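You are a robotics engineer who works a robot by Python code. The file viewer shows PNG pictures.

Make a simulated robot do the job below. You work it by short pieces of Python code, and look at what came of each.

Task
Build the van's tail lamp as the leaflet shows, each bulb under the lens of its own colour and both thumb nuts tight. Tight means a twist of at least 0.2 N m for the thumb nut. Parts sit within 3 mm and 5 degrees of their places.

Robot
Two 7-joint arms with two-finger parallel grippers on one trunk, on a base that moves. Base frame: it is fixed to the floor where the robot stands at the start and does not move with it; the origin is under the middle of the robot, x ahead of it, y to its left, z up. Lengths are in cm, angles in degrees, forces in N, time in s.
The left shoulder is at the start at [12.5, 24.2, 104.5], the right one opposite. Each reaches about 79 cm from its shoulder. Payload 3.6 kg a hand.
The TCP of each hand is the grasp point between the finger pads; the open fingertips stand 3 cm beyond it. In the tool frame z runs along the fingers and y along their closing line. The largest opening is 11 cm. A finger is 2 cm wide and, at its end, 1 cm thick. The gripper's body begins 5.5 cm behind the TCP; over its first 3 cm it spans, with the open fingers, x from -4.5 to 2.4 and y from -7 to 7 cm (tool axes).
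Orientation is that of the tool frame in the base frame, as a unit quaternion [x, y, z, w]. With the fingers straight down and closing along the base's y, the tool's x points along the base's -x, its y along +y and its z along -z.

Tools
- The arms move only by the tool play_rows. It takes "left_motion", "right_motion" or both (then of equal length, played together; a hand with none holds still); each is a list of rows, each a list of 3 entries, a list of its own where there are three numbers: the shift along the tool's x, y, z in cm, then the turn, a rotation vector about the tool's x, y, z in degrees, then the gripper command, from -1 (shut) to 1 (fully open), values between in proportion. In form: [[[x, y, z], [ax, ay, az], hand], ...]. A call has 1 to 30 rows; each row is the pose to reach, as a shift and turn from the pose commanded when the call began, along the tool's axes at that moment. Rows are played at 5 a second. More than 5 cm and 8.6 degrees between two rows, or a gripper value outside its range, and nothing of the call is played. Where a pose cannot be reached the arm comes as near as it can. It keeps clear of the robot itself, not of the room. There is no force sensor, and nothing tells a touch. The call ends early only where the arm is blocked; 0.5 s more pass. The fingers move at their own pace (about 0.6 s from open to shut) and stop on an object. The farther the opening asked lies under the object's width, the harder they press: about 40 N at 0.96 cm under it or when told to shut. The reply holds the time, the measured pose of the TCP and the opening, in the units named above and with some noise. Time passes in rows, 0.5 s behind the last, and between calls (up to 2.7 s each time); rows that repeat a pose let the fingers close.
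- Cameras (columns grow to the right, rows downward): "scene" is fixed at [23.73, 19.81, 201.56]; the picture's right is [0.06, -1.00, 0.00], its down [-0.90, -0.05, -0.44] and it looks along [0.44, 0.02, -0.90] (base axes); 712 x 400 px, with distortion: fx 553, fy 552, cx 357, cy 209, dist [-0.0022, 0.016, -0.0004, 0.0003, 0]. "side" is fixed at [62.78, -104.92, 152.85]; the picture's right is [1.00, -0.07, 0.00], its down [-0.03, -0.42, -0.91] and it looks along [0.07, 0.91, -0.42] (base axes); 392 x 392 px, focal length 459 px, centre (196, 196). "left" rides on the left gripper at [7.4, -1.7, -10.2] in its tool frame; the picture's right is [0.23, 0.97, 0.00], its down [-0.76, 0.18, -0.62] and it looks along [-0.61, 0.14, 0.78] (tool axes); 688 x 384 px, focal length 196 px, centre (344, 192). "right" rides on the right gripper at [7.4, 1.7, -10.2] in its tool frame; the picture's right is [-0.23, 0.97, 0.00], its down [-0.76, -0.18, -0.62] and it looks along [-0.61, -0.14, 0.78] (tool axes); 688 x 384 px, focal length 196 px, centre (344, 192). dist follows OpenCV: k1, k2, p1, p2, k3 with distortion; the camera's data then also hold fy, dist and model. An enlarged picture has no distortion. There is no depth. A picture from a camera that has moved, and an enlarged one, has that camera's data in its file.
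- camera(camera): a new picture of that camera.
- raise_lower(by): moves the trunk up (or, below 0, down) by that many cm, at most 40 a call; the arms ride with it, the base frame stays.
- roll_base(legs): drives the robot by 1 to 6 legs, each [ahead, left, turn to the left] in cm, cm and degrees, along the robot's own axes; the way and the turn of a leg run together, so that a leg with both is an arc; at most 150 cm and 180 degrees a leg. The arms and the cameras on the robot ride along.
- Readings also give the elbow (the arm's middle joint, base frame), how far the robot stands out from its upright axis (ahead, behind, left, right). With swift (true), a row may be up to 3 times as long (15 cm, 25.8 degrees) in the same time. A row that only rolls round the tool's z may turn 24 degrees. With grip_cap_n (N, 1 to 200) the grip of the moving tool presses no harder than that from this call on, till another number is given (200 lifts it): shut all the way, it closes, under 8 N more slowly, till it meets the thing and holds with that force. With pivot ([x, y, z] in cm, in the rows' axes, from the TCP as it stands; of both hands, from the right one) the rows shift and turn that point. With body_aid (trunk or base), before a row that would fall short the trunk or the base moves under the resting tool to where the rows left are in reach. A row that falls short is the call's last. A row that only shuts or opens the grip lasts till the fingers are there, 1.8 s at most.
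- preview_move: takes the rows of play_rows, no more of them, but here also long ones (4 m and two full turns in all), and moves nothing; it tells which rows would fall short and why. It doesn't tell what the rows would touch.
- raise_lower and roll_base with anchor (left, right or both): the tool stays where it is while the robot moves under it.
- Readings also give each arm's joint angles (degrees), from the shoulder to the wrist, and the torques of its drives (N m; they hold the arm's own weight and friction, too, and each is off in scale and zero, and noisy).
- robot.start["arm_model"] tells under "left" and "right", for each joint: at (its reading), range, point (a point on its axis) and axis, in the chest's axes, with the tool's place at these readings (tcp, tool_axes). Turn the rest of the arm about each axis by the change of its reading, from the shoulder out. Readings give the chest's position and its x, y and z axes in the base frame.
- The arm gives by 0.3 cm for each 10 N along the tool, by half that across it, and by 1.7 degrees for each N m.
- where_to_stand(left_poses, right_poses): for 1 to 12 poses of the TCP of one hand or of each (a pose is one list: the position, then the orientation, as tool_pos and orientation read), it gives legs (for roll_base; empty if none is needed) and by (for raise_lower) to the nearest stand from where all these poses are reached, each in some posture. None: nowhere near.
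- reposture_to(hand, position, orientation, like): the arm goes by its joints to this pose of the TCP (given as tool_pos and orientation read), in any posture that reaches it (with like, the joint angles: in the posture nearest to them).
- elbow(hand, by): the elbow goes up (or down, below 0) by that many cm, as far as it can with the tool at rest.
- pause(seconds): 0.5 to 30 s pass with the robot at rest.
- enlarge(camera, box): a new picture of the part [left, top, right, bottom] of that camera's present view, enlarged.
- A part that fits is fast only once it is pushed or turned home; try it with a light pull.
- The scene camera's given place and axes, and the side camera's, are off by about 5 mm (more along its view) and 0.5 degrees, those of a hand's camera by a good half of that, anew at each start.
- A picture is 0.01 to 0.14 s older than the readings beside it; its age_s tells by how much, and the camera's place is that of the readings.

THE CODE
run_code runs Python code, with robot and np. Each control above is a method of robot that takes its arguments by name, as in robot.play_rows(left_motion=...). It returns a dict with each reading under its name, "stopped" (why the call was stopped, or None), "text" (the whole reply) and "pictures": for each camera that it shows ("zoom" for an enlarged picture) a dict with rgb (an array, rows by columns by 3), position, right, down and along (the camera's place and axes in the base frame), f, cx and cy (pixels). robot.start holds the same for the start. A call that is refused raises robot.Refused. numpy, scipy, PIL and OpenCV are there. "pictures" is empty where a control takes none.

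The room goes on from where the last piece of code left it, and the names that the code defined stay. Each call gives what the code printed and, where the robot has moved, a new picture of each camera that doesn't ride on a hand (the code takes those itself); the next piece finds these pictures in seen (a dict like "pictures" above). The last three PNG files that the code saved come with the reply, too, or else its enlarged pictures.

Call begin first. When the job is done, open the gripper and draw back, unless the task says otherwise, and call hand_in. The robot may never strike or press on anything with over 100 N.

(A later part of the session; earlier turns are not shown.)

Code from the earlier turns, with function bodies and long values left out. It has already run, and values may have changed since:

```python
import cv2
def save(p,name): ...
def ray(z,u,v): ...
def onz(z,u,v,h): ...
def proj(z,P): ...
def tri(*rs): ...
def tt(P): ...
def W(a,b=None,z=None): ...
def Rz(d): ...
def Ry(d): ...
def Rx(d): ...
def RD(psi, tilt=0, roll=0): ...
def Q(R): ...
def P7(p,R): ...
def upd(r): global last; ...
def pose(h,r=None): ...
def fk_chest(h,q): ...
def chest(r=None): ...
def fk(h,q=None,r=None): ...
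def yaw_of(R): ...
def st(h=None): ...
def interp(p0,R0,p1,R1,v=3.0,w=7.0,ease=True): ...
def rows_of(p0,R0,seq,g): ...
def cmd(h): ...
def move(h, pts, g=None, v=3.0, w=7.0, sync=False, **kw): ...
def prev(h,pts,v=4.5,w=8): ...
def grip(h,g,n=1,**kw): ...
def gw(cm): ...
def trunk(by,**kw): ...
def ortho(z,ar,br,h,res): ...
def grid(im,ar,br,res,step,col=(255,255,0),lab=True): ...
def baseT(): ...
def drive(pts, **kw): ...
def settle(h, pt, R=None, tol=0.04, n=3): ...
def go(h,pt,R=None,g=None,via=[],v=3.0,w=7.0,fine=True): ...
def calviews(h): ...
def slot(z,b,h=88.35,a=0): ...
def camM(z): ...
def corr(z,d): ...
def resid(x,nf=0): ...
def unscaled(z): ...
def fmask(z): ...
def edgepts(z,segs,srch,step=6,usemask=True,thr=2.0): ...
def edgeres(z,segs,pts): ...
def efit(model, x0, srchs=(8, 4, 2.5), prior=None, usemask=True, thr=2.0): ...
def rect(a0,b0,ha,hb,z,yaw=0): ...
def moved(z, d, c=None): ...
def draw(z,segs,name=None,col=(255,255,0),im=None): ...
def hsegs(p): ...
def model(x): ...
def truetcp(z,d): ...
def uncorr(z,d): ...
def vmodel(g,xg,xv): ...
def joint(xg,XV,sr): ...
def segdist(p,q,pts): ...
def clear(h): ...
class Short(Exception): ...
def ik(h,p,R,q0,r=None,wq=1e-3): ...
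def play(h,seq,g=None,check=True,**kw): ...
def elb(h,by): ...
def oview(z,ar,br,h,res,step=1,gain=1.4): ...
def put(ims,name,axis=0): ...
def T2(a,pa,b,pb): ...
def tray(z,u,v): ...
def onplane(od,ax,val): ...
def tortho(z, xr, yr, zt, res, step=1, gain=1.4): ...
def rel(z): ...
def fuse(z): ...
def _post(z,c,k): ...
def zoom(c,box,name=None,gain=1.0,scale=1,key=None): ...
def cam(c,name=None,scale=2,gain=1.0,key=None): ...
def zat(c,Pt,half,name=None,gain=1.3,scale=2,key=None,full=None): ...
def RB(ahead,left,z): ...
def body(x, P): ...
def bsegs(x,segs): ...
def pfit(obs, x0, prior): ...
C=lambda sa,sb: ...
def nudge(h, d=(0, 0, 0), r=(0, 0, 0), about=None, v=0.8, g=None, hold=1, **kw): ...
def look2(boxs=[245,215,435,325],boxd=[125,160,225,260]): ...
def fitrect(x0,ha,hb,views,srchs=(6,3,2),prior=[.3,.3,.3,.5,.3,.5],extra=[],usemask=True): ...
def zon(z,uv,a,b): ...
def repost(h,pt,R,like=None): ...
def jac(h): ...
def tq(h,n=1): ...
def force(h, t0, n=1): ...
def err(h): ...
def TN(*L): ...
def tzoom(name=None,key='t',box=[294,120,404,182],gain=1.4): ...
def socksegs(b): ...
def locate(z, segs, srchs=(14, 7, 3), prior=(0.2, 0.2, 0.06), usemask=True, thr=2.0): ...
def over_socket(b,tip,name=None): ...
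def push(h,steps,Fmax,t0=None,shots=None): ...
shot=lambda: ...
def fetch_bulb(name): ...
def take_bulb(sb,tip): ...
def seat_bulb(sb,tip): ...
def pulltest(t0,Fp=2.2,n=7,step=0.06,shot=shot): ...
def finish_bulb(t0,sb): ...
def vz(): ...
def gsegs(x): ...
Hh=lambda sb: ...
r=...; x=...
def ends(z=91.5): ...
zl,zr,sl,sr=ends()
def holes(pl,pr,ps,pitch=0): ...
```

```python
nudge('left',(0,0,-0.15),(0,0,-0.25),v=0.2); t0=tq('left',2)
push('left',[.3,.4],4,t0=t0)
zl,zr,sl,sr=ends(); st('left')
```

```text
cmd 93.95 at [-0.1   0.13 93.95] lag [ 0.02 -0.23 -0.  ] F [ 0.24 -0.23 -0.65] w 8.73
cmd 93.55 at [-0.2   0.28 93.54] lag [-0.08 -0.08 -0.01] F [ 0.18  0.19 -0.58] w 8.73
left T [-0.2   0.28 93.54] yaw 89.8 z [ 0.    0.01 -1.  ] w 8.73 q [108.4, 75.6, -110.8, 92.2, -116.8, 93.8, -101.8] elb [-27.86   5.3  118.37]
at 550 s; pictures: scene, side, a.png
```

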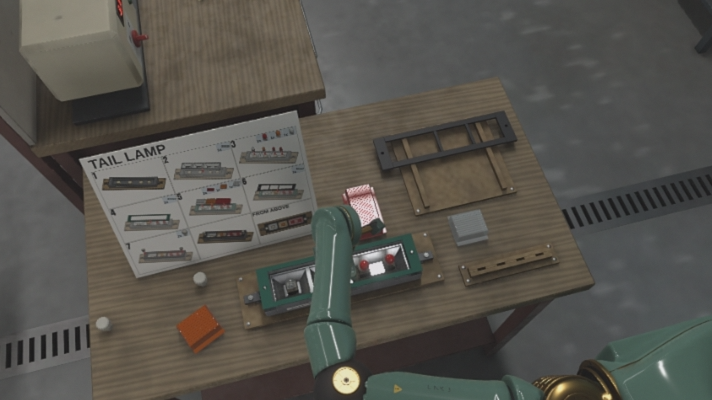

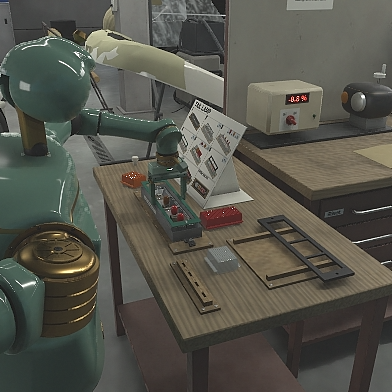

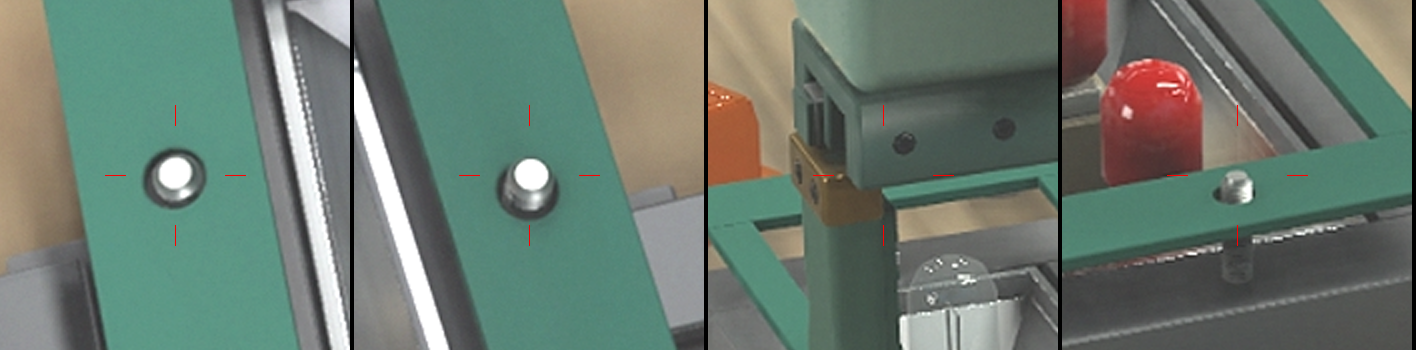

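```python
push('left',[.5,.35,.15,.12],2.5,t0=t0)
grip('left',gw(9.3),3); nudge('left',(0,0,1),v=0.4); grip('left',gw(10),1)
go('left',(-3,-14,101),RD(90),via=[((0,0,98),None)],fine=False)
zs,zd=look2(); put([zs['im'][150:720,0:1400],zd['im'][250:950,150:950]],'a.png')
```

```text
cmd 93.05 at [-0.2   0.31 93.18] lag [-0.08 -0.05  0.13] F [-0.47  0.26 -0.22] w 8.73
cmd 92.70 at [-0.06  0.28 92.78] lag [ 0.06 -0.08  0.08] F [-0.69  0.48 -0.42] w 8.73
cmd 92.55 at [-0.09  0.4  92.7 ] lag [0.04 0.04 0.15] F [-0.62  0.37 -0.27] w 8.73
cmd 92.43 at [-0.03  0.34 92.42] lag [ 0.09 -0.02 -0.01] F [-0.65  0.4  -0.11] w 8.73
at 560 s; pictures: scene, side, a.png
```

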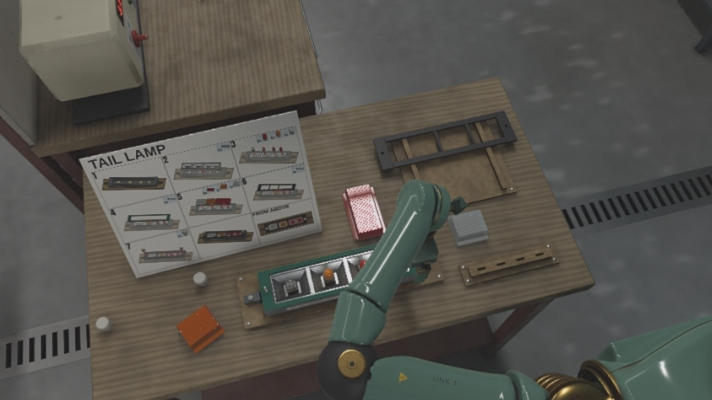

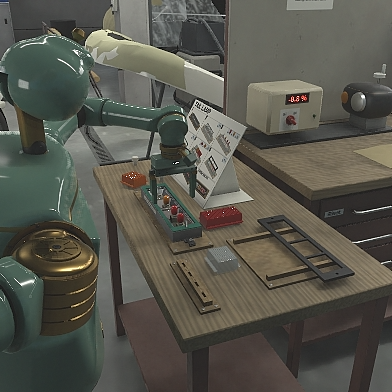

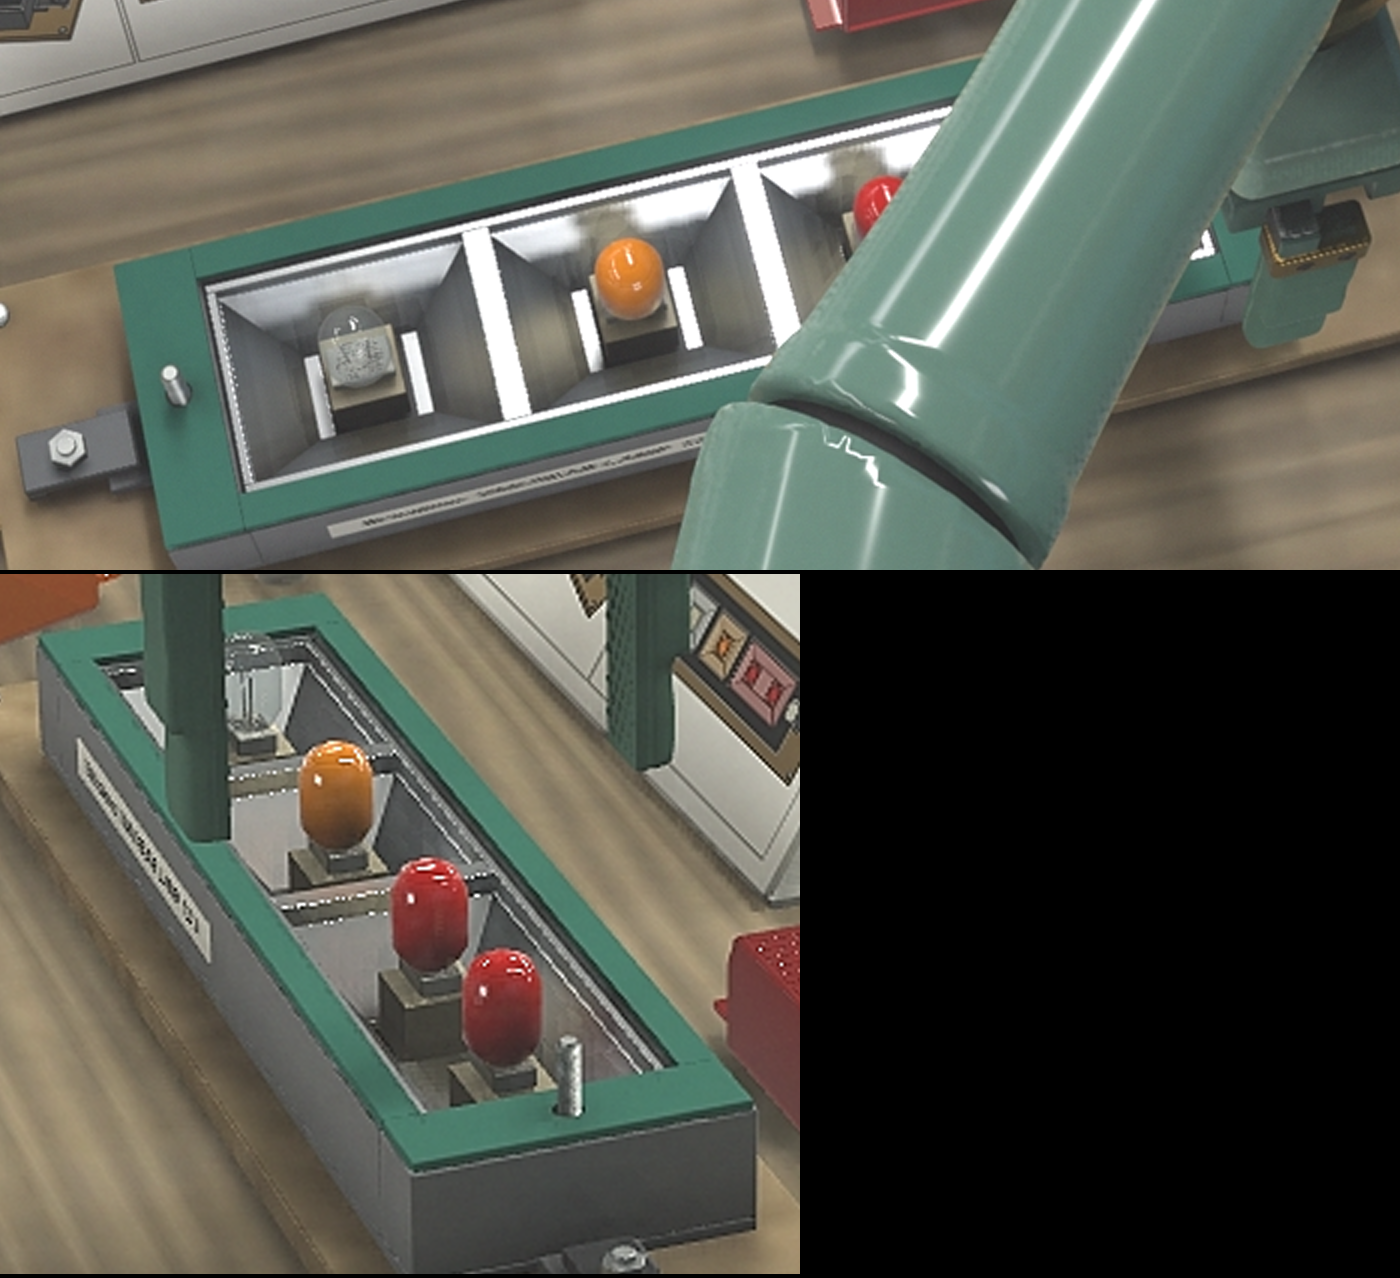

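```python
go('left',(4.47,-27.5,98),RD(90),g=gw(8.3),via=[((3,-22,100),None)]); upd(robot.pause(seconds=0.5))
zc1=zat('left',(4.47,-30.9,87),110,'a.png',key='c1')
go('left',(4.47,-30.93,89.4),RD(90),via=[((4.47,-30.93,94),None)],v=1.8); upd(robot.pause(seconds=0.5)); st('left')
zc2=zoom('left',[225,55,475,195],'b.png',1.3,2,key='c2')
put([oview(zc1,(-1,10),(-37,-25),85.8,0.018),oview(zc1,(-1,10),(-37,-25),88.3,0.018)],'c.png',1)
```

```text
left T [  4.44 -30.82  89.46] yaw 90.0 z [-0.  0. -1.] w 8.3 q [96.4, 36.4, -103.4, 95.5, -119.9, 89.9, -56.5] elb [-11.61  -8.26 116.13]
at 568 s; pictures: scene, side, a.png, b.png, c.png
```

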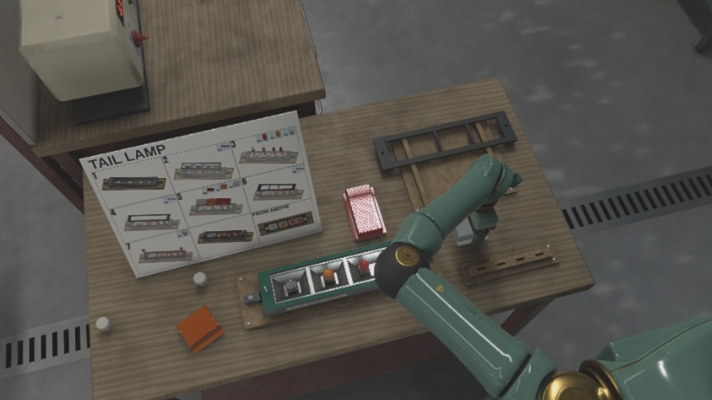

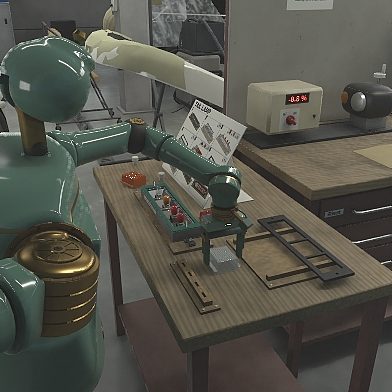

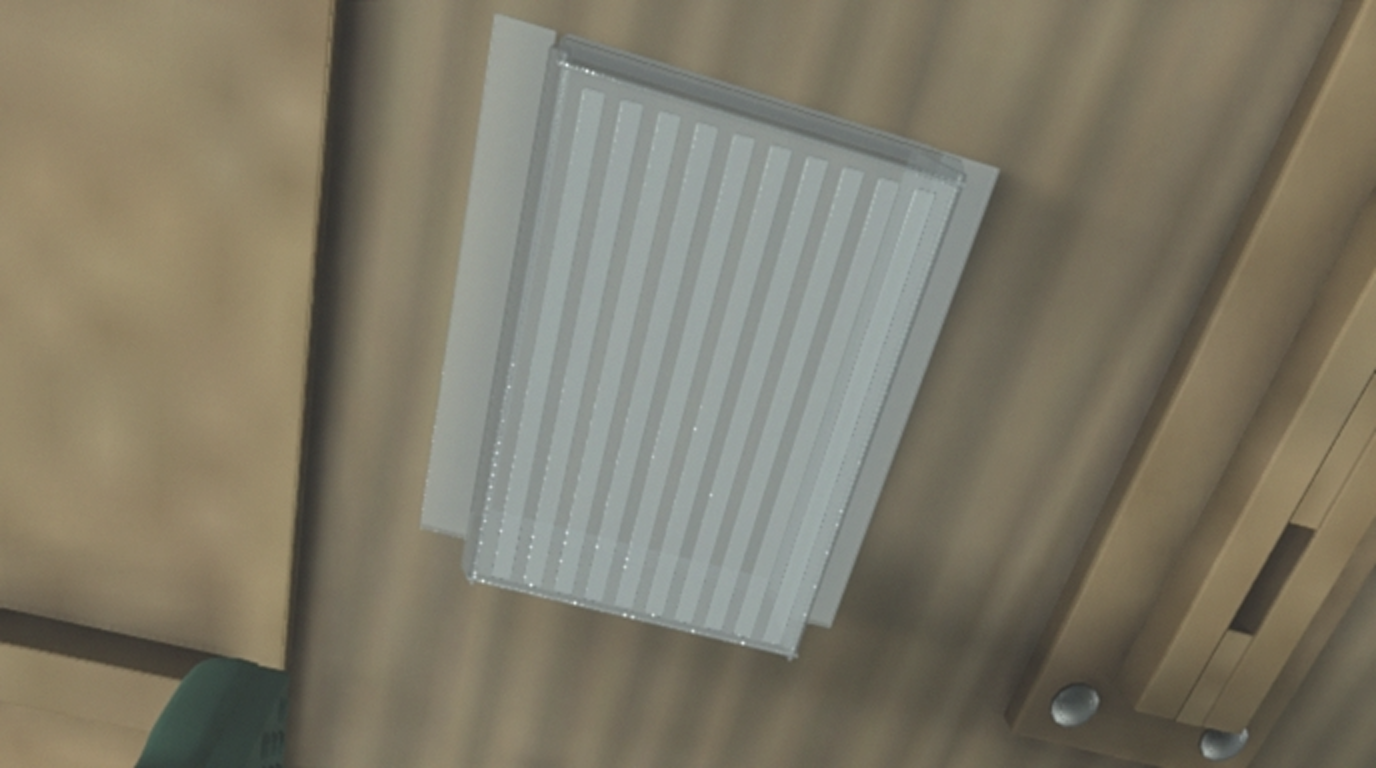

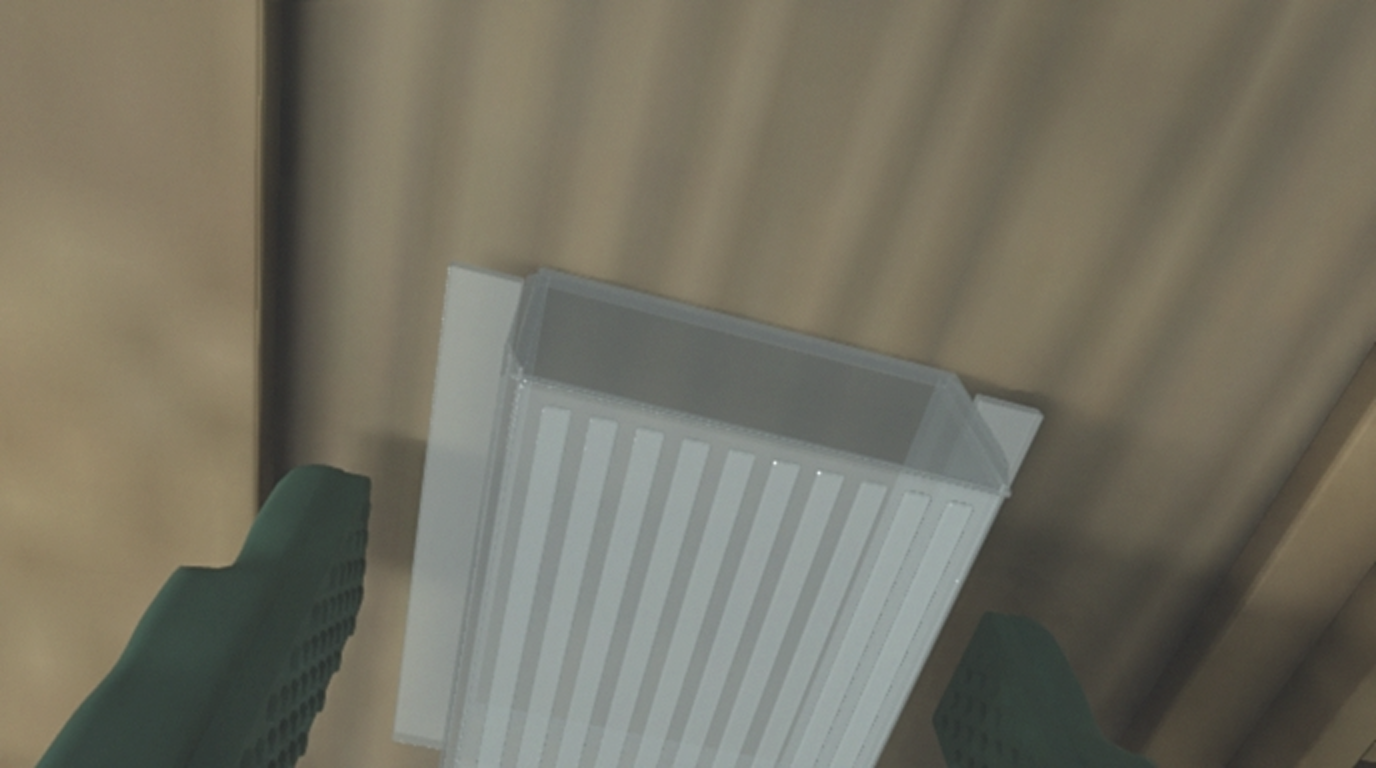

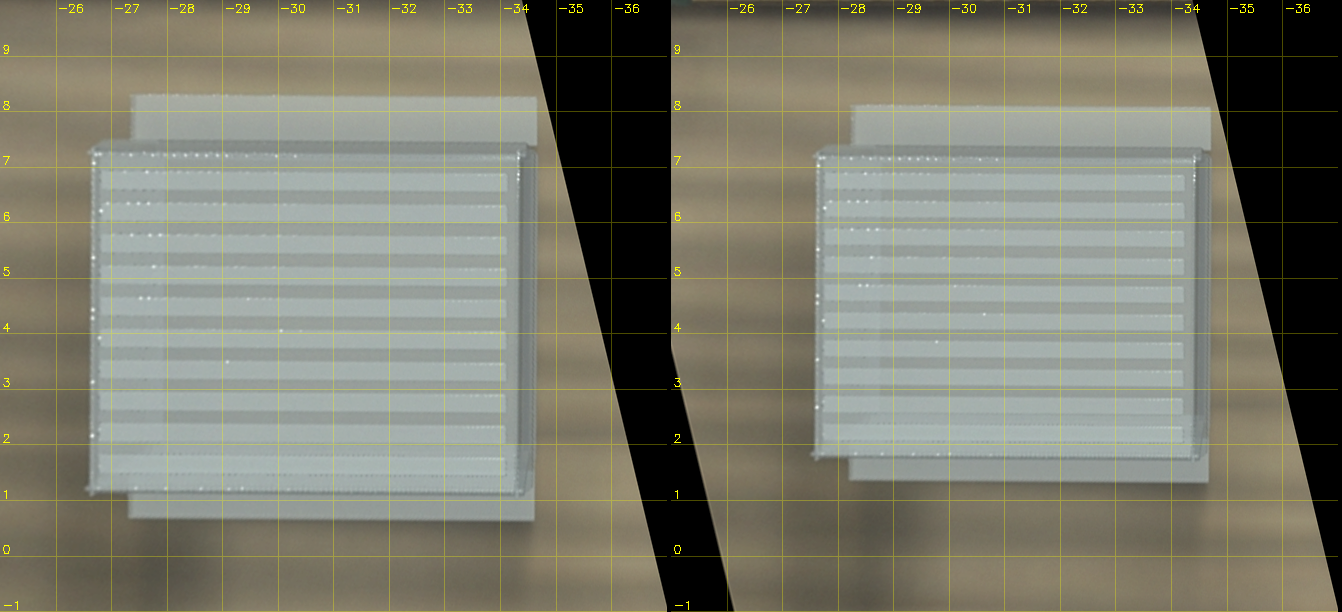

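```python
def pair_in_tool(z,p1,p2,width):
    # two points at one tool depth, a known distance apart
    zs_=np.arange(0,7,0.005); a=tray(z,*p1); b=tray(z,*p2)
    d=[np.linalg.norm(onplane(a,2,h)-onplane(b,2,h)) for h in zs_]; h=zs_[np.argmin(np.abs(np.array(d)-width))]
    return onplane(a,2,h),onplane(b,2,h)
print(pair_in_tool(zc2,(448,268),(1043,415),7.61), TN(('c1',(496,14)),('c2',(448,268))),TN(('c1',(999,170)),('c2',(1043,415))))
print('skirt',TN(('c1',(567,35)),('c2',(541,268))),[onplane(tray(zc2,*p),2,4.46) for p in[(541,268),(951,373)]])
nudge('left',(0,-0.1,0)); grip('left',gw(6.6),2,grip_cap_n=15); grip('left',-1,6); st('left')
nudge('left',(0,0,0.6),v=0.3); nudge('left',(0,0,8),v=1.5)
zc2=zoom('left',[225,55,475,195],'a.png',1.3,2,key='c2')
```

```text
(array([ 3.55, -3.61,  3.55]), array([3.56, 4.  , 3.55])) (array([  8.1 , -34.65,  86.63]), [0.08, 0.08]) (array([  0.83, -34.62,  86.6 ]), [0.02, 0.02])
skirt (array([  7.14, -34.65,  85.75]), [0.09, 0.09]) [array([ 3.56, -2.58,  4.46]), array([3.53, 2.95, 4.46])]
left T [  4.46 -31.07  89.54] yaw 90.0 z [-0.  0. -1.] w 5.77 q [96.4, 35.9, -103.4, 95.0, -119.7, 90.1, -56.7] elb [-11.86  -8.44 115.93]
at 575 s; pictures: scene, side, a.png
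```

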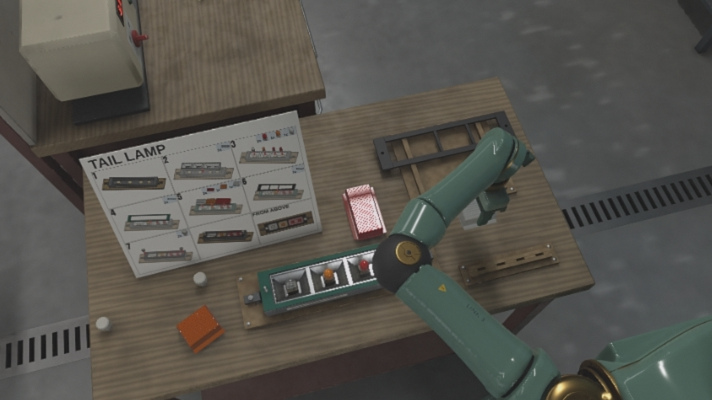

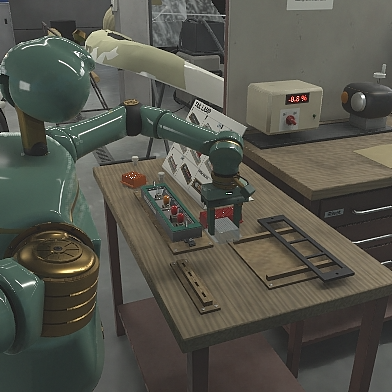

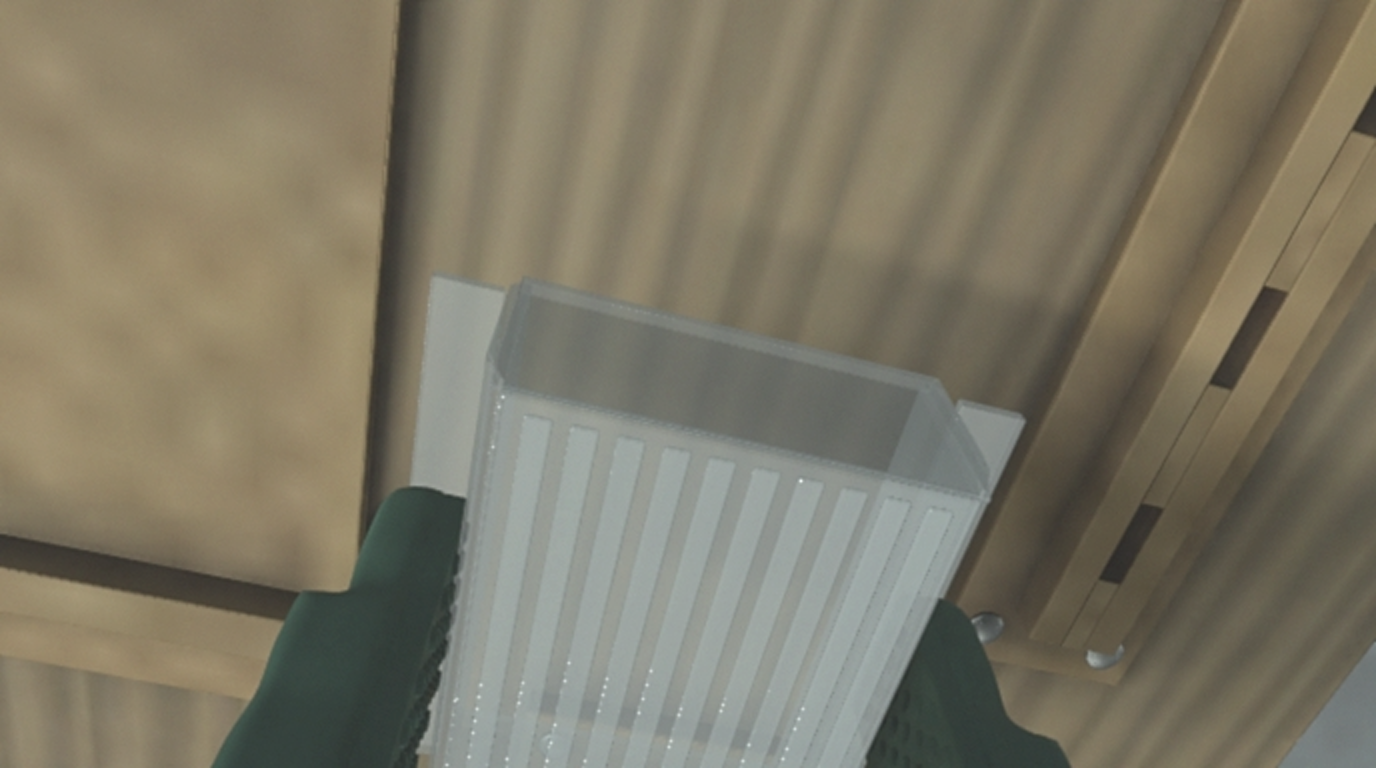

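```python
f1,f2=pair_in_tool(zc2,(432,277),(1025,420),7.61); print(f1,f2,onplane(tray(zc2,417,752),2,f1[2]),[onplane(tray(zc2,*p),2,f1[2]+0.85) for p in[(524,277),(936,378)]])
LZ=f1[2]+0.85; LX=(f1[0]+f2[0])/2-3.65; LY=(f1[1]+f2[1])/2; print(LX,LY,LZ)
def lens_view(hl,name='a.png',box=[215,20,485,171]):
    z=zoom('left',box,None,1.3,2,key='lv'); p,Rm=z['tcp']; c=tt(p+Rm@np.array([LX,LY,LZ])); yw=yaw_of(Rm)-90
    print('skirt centre',c,'yaw %.2f'%yw)
    ar=(-5,5); br=(c[1]-hl-5,c[1]-hl+3); res=0.014
    im=oview(z,ar,br,89.29,res,.5,1.3)
    for P0,P1 in rect(c[0],c[1],2.88,hl,0,yw):
        cv2.line(im,(int(round((br[1]-P0[1])/res)),int(round((ar[1]-P0[0])/res))),(int(round((br[1]-P1[1])/res)),int(round((ar[1]-P1[0])/res))),(255,0,0),1)
    put([cv2.resize(z['im'],None,fx=.75,fy=.75),im],name,1); return z,c
go('left',(0,10.56+LX,97.2),RD(90),via=[((2,-28,99),None),((0,10.56,99),None)]); st('left')
z,c=lens_view(3.65)
```

```text
[ 3.39 -3.79  3.6 ] [3.43 3.82 3.6 ] [-3.89 -3.24  3.6 ] [array([ 3.41, -2.77,  4.45]), array([3.43, 2.78, 4.44])]
-0.23849655602610387 0.015413330250003465 4.445
left T [-0.05 10.49 97.13] yaw 89.8 z [ 0.   -0.01 -1.  ] w 5.77 q [111.0, 75.9, -109.2, 71.5, -115.8, 100.9, -126.2] elb [-28.1    4.84 119.18]
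skirt centre [ 0.03 10.62 92.62] yaw -0.08
at 581 s; pictures: scene, side, a.png
```

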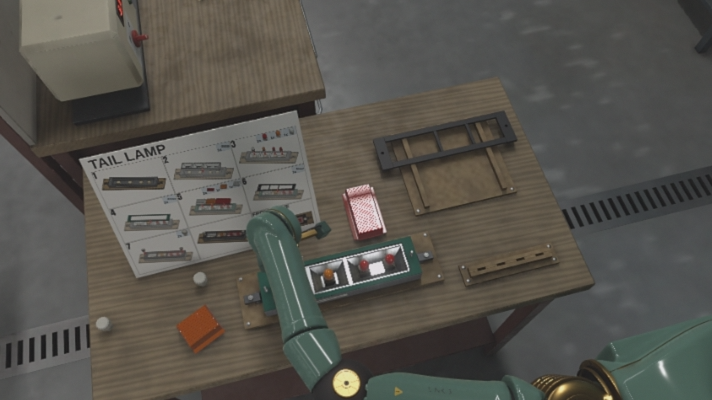

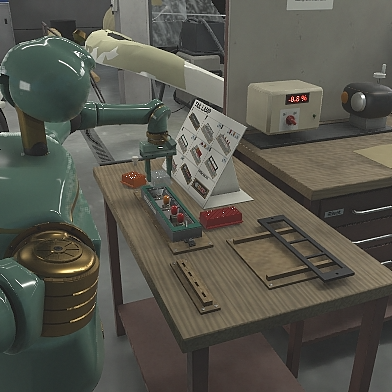

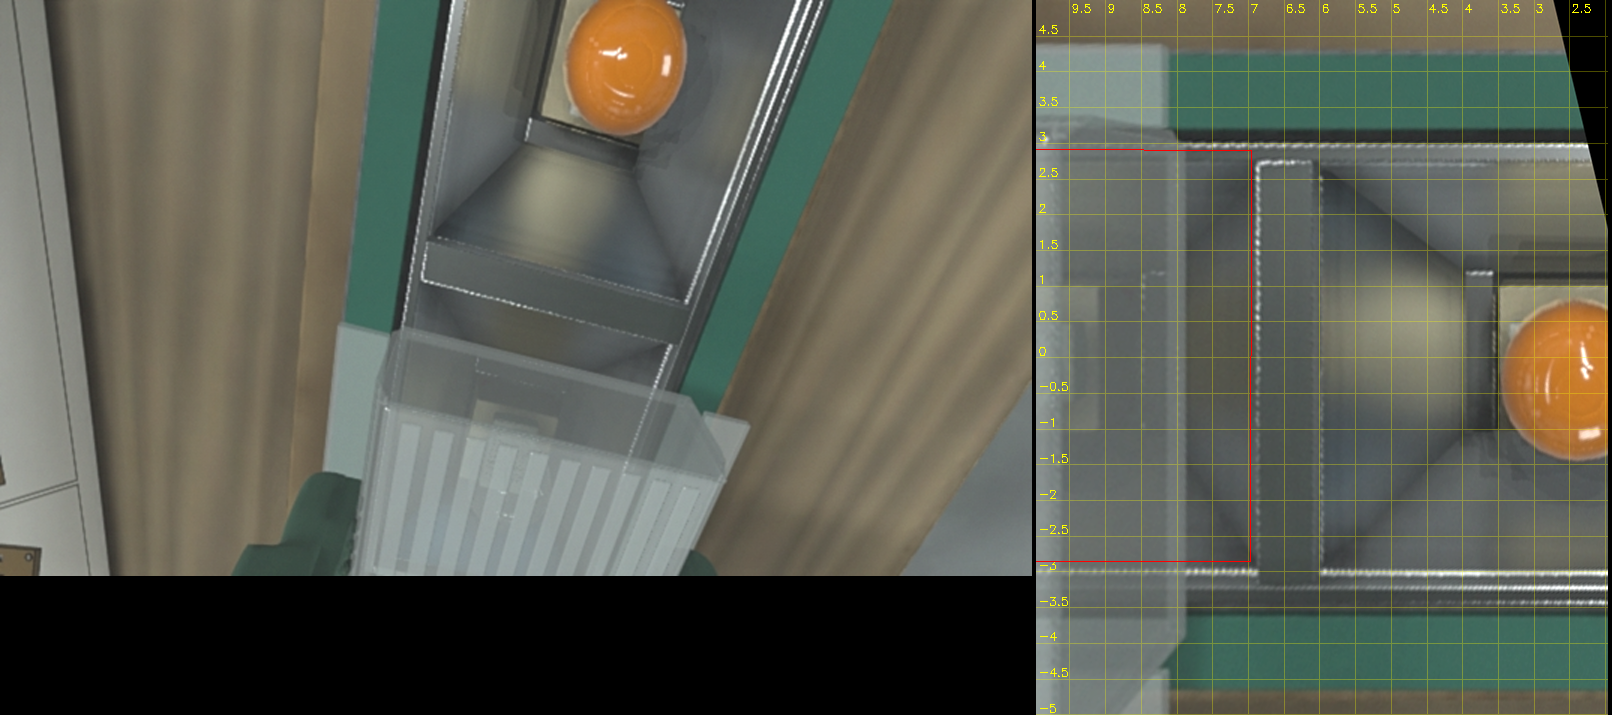

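```python
nudge('left',(-0.27,-0.03,0),v=0.5); nudge('left',(0,0,89.6-c[2]),v=0.8); st('left')
z,c=lens_view(3.65,box=[235,50,465,178])
```

```text
left T [-0.1  10.43 94.17] yaw 89.8 z [ 0.   -0.01 -1.  ] w 5.77 q [106.2, 75.7, -108.9, 71.2, -112.8, 95.0, -123.7] elb [-28.21   5.32 118.22]
skirt centre [-0.07 10.62 89.68] yaw -0.12
at 583 s; pictures: scene, side, a.png
```

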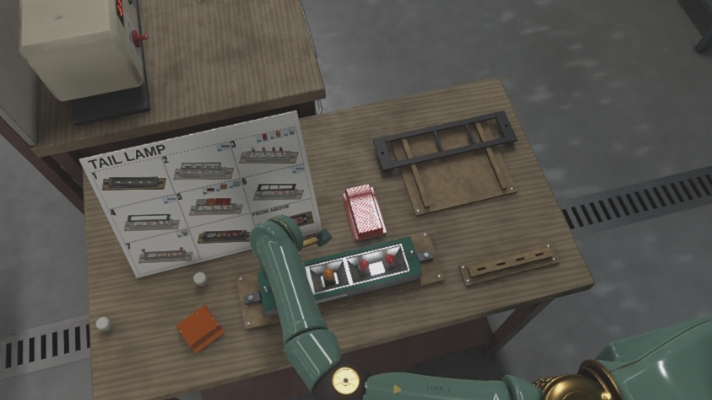

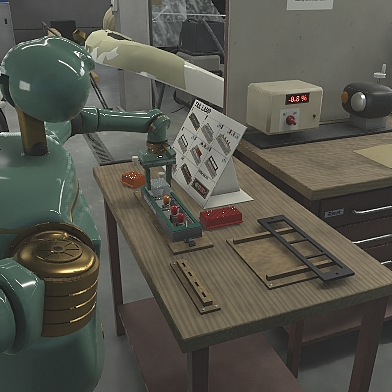

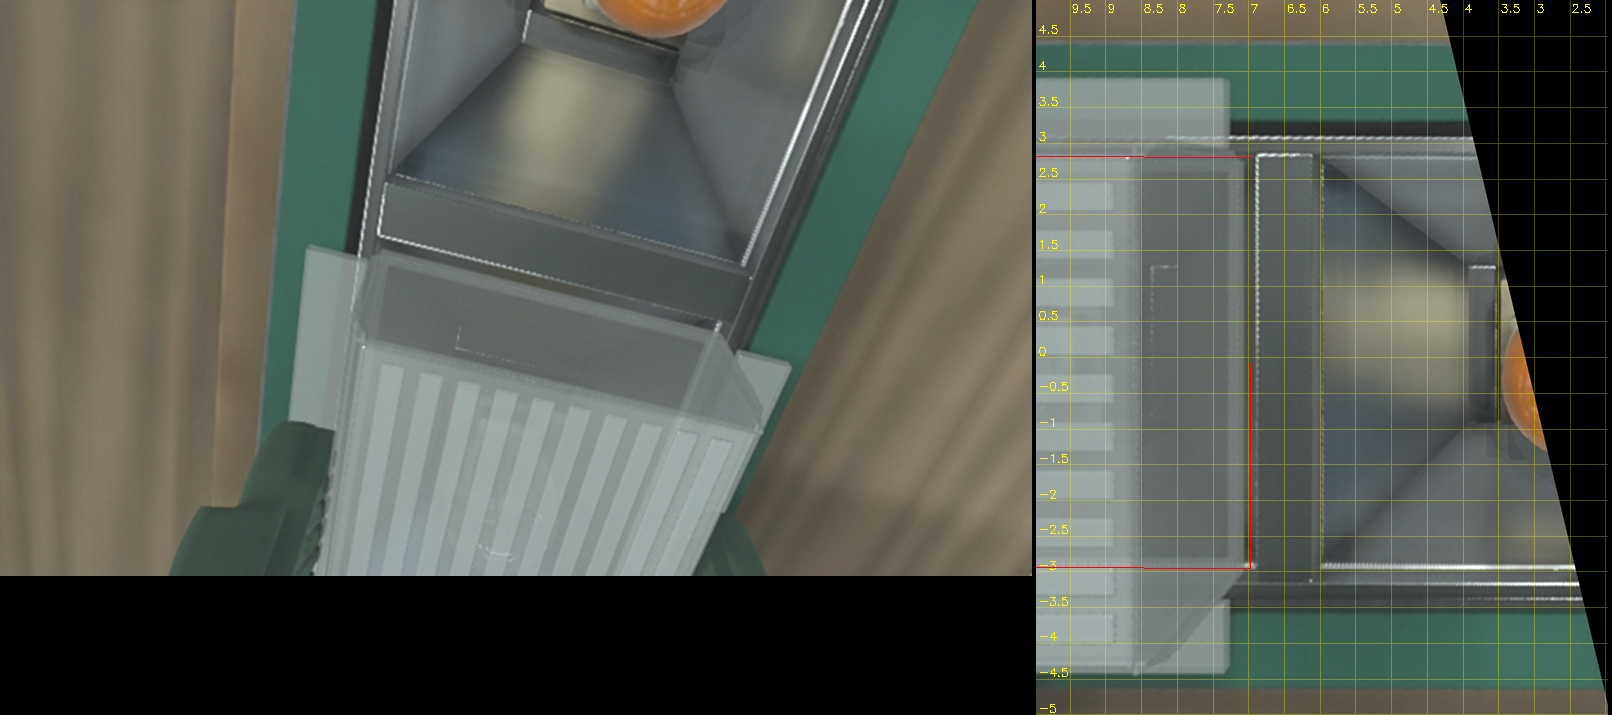

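```python
nudge('left',(-0.09,-0.01,0)); t0=tq('left',3)
push('left',[.25,.2,.2,.15,.15,.15],5,t0=t0)
z,c=lens_view(3.65,box=[235,50,465,178])
zoom('side',[135,165,195,225],'b.png',1.4,2)
```

```text
cmd 93.93 at [-0.28 10.47 93.95] lag [0.08 0.18 0.02] F [ 0.31  0.25 -0.54] w 5.77
cmd 93.73 at [-0.13 10.42 93.73] lag [ 0.23  0.14 -0.  ] F [-0.06  0.26 -0.26] w 5.77
cmd 93.53 at [-0.19 10.52 93.44] lag [ 0.17  0.24 -0.09] F [-1.26  0.06 -0.14] w 5.77
cmd 93.38 at [-0.16 10.49 93.36] lag [ 0.2   0.21 -0.02] F [-1.07 -0.76 -0.81] w 5.77
cmd 93.23 at [-0.17 10.48 93.36] lag [0.19 0.2  0.13] F [-2.46 -0.25 -1.29] w 5.77
cmd 93.08 at [-0.17 10.48 93.32] lag [0.19 0.2  0.24] F [-2.2  -0.88 -4.99] w 5.77
skirt centre [-0.17 10.65 88.91] yaw -0.11
at 591 s; pictures: scene, side, a.png, b.png
```

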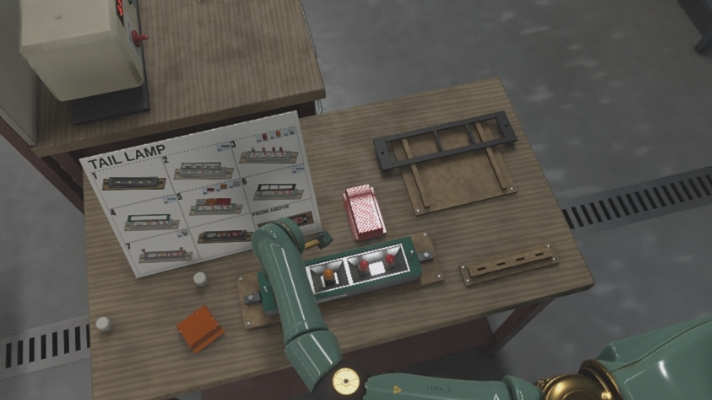

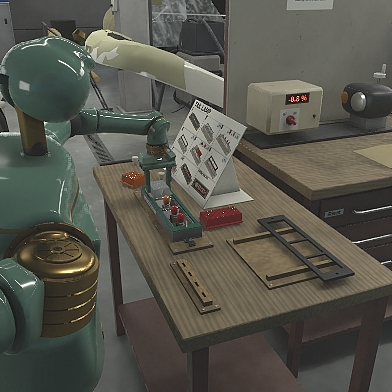

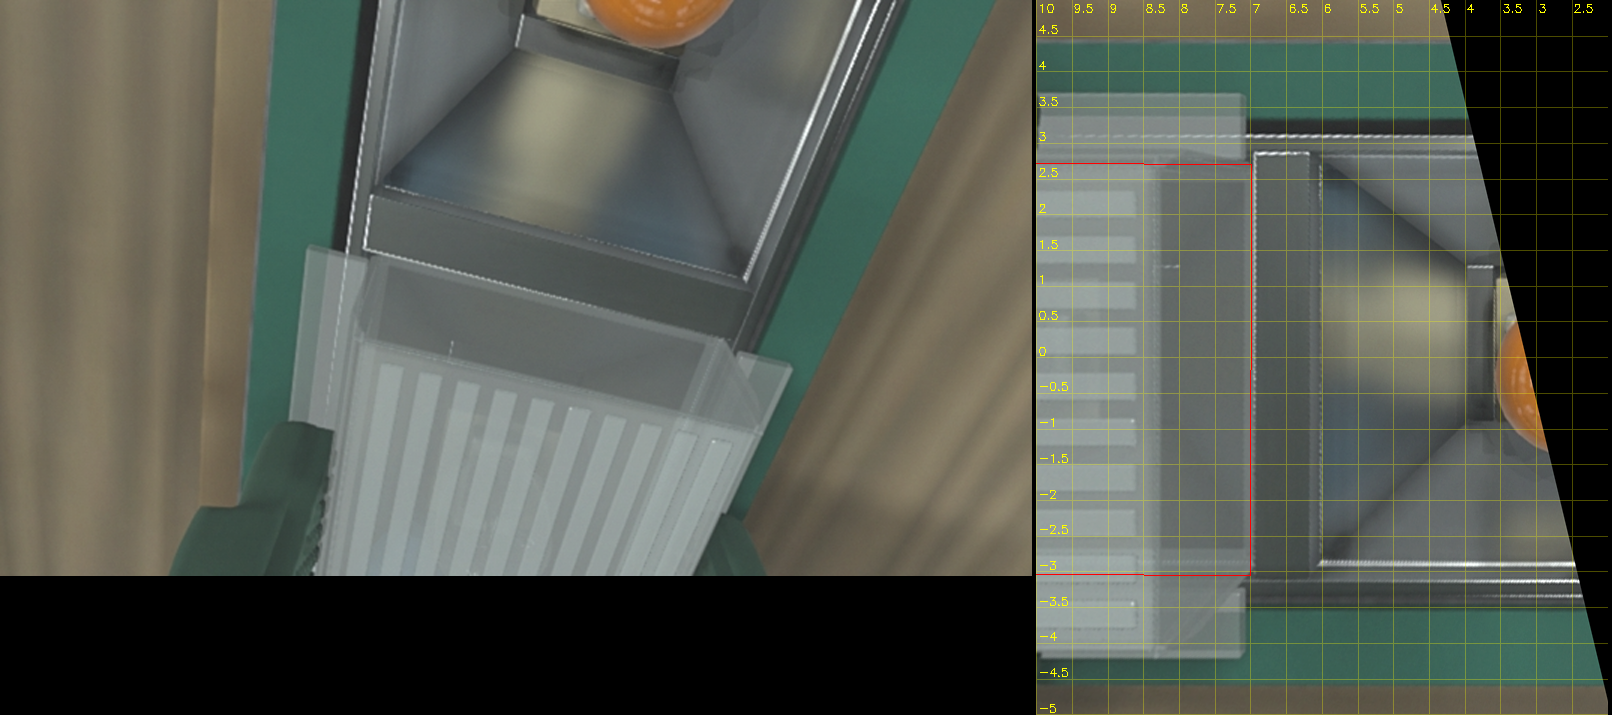

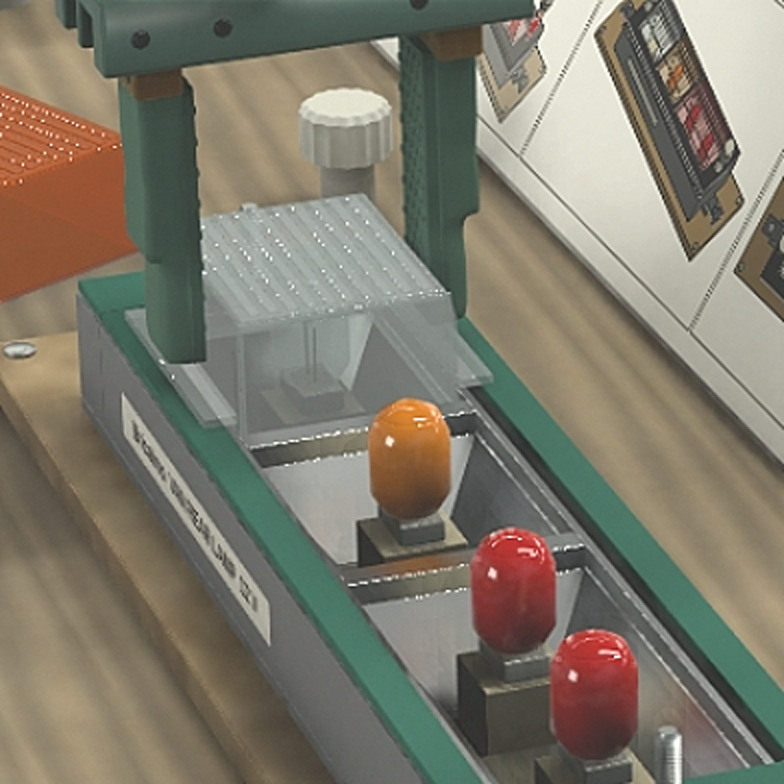

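```python
nudge('left',(0.0,0,0.2),v=0.2); nudge('left',(0.2,0,0),v=0.1); print(err('left'),force('left',t0,2))
push('left',[.2,.2],8,t0=t0)
nudge('left',(0,0,0.3),v=0.2); grip('left',gw(7.0),3); nudge('left',(0,0,4),v=1)
zc=zat('left',(0,9,90),110,None,key='c3'); im=oview(zc,(-5,5),(2,16),89.75,0.016,.5)
put([im],'a.png')
go('left',(11,-9,99),RD(0),g=gw(8.3),via=[((0,8,100),None),((2,-6,100),RD(45))]); st('left'); clear('left'); upd(robot.pause(seconds=0.5))
zr_=zat('left',(13.9,-9,87),140,'b.png',key='rl')
put([oview(zr_,(6,22),(-15,-3),85.8,0.02),oview(zr_,(6,22),(-15,-3),88.3,0.02)],'c.png',1)
```

```text
[0.04 0.19 0.06] [ 1.42 -0.08 -1.75]
cmd 93.08 at [-0.08 10.46 93.34] lag [0.08 0.18 0.26] F [ 2.17 -1.19 -6.93] w 5.77
cmd 92.88 at [-0.08 10.46 93.33] lag [0.08 0.18 0.45] F [  3.66   0.3  -10.1 ] w 5.77
Traceback (most recent call last):
  File "code94", line 7, in <module>
    go('left',(11,-9,99),RD(0),g=gw(8.3),via=[((0,8,100),None),((2,-6,100),RD(45))]); st('left'); clear('left'); upd(robot.pause(seconds=0.5))
    ~~^^^^^^^^^^^^^^^^^^^^^^^^^^^^^^^^^^^^^^^^^^^^^^^^^^^^^^^^^^^^^^^^^^^^^^^^^^^^^^
  File "code16", line 15, in go
    ok=play(h,seq+[seq[-1]],g)
  File "code28", line 9, in play
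    if 'every row is in reach' not in pv['text']: raise Short(pv['text'])
                                                  ^^^^^^^^^^^^^^^^^^^^^^^
Short: left hand would fall short: row 15, 16, 17 (row 15: joint 7 at its end (1 is at the shoulder); short by 1.5 cm and 7.0 degrees; another posture of the arm reaches the last pose; with body_aid the robot looks for a place from which the rows are in reach)
at 598 s; pictures: scene, side, a.png
```

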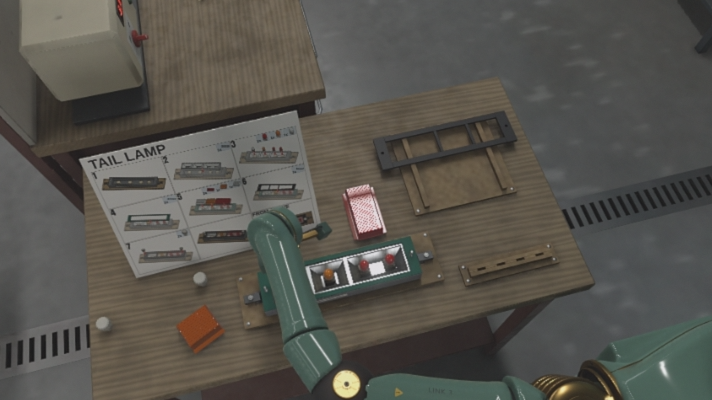

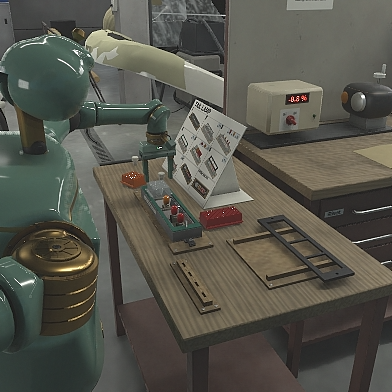

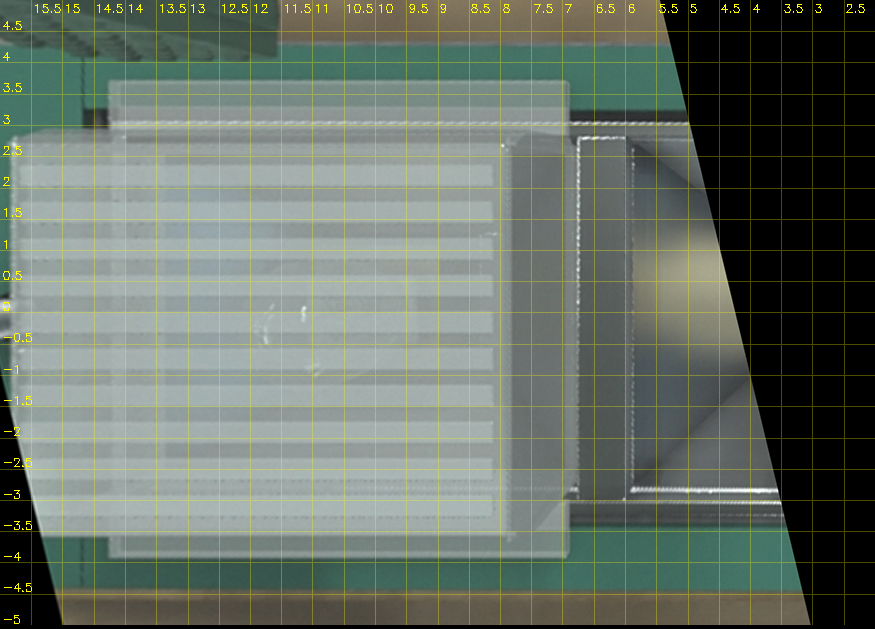

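```python
go('left',(16.5,-9.3,98),RD(180),g=gw(8.3),via=[((0,8,100),None),((2,-10,100),RD(135)),((6,-10,100),RD(180))]); st('left'); clear('left'); upd(robot.pause(seconds=0.5))
zr_=zat('left',(13.9,-9,87),150,'b.png',key='rl')
put([oview(zr_,(6,22),(-15,-3),85.8,0.02),oview(zr_,(6,22),(-15,-3),88.3,0.02)],'c.png',1)
```

```text
left T [16.46 -9.3  97.98] yaw 179.7 z [ 0.  0. -1.] w 8.28 q [102.0, 38.3, -100.4, 48.3, -114.7, 103.0, -22.7] elb [-12.24  -7.34 119.05]
left axis-to-leaflet: upper 39.7 fore 16.9 hand 11.3 wrist [ 16.42  -9.34 117.09] shoulder [-38.73 -24.3  117.99]
at 605 s; pictures: scene, side, b.png, c.png
```

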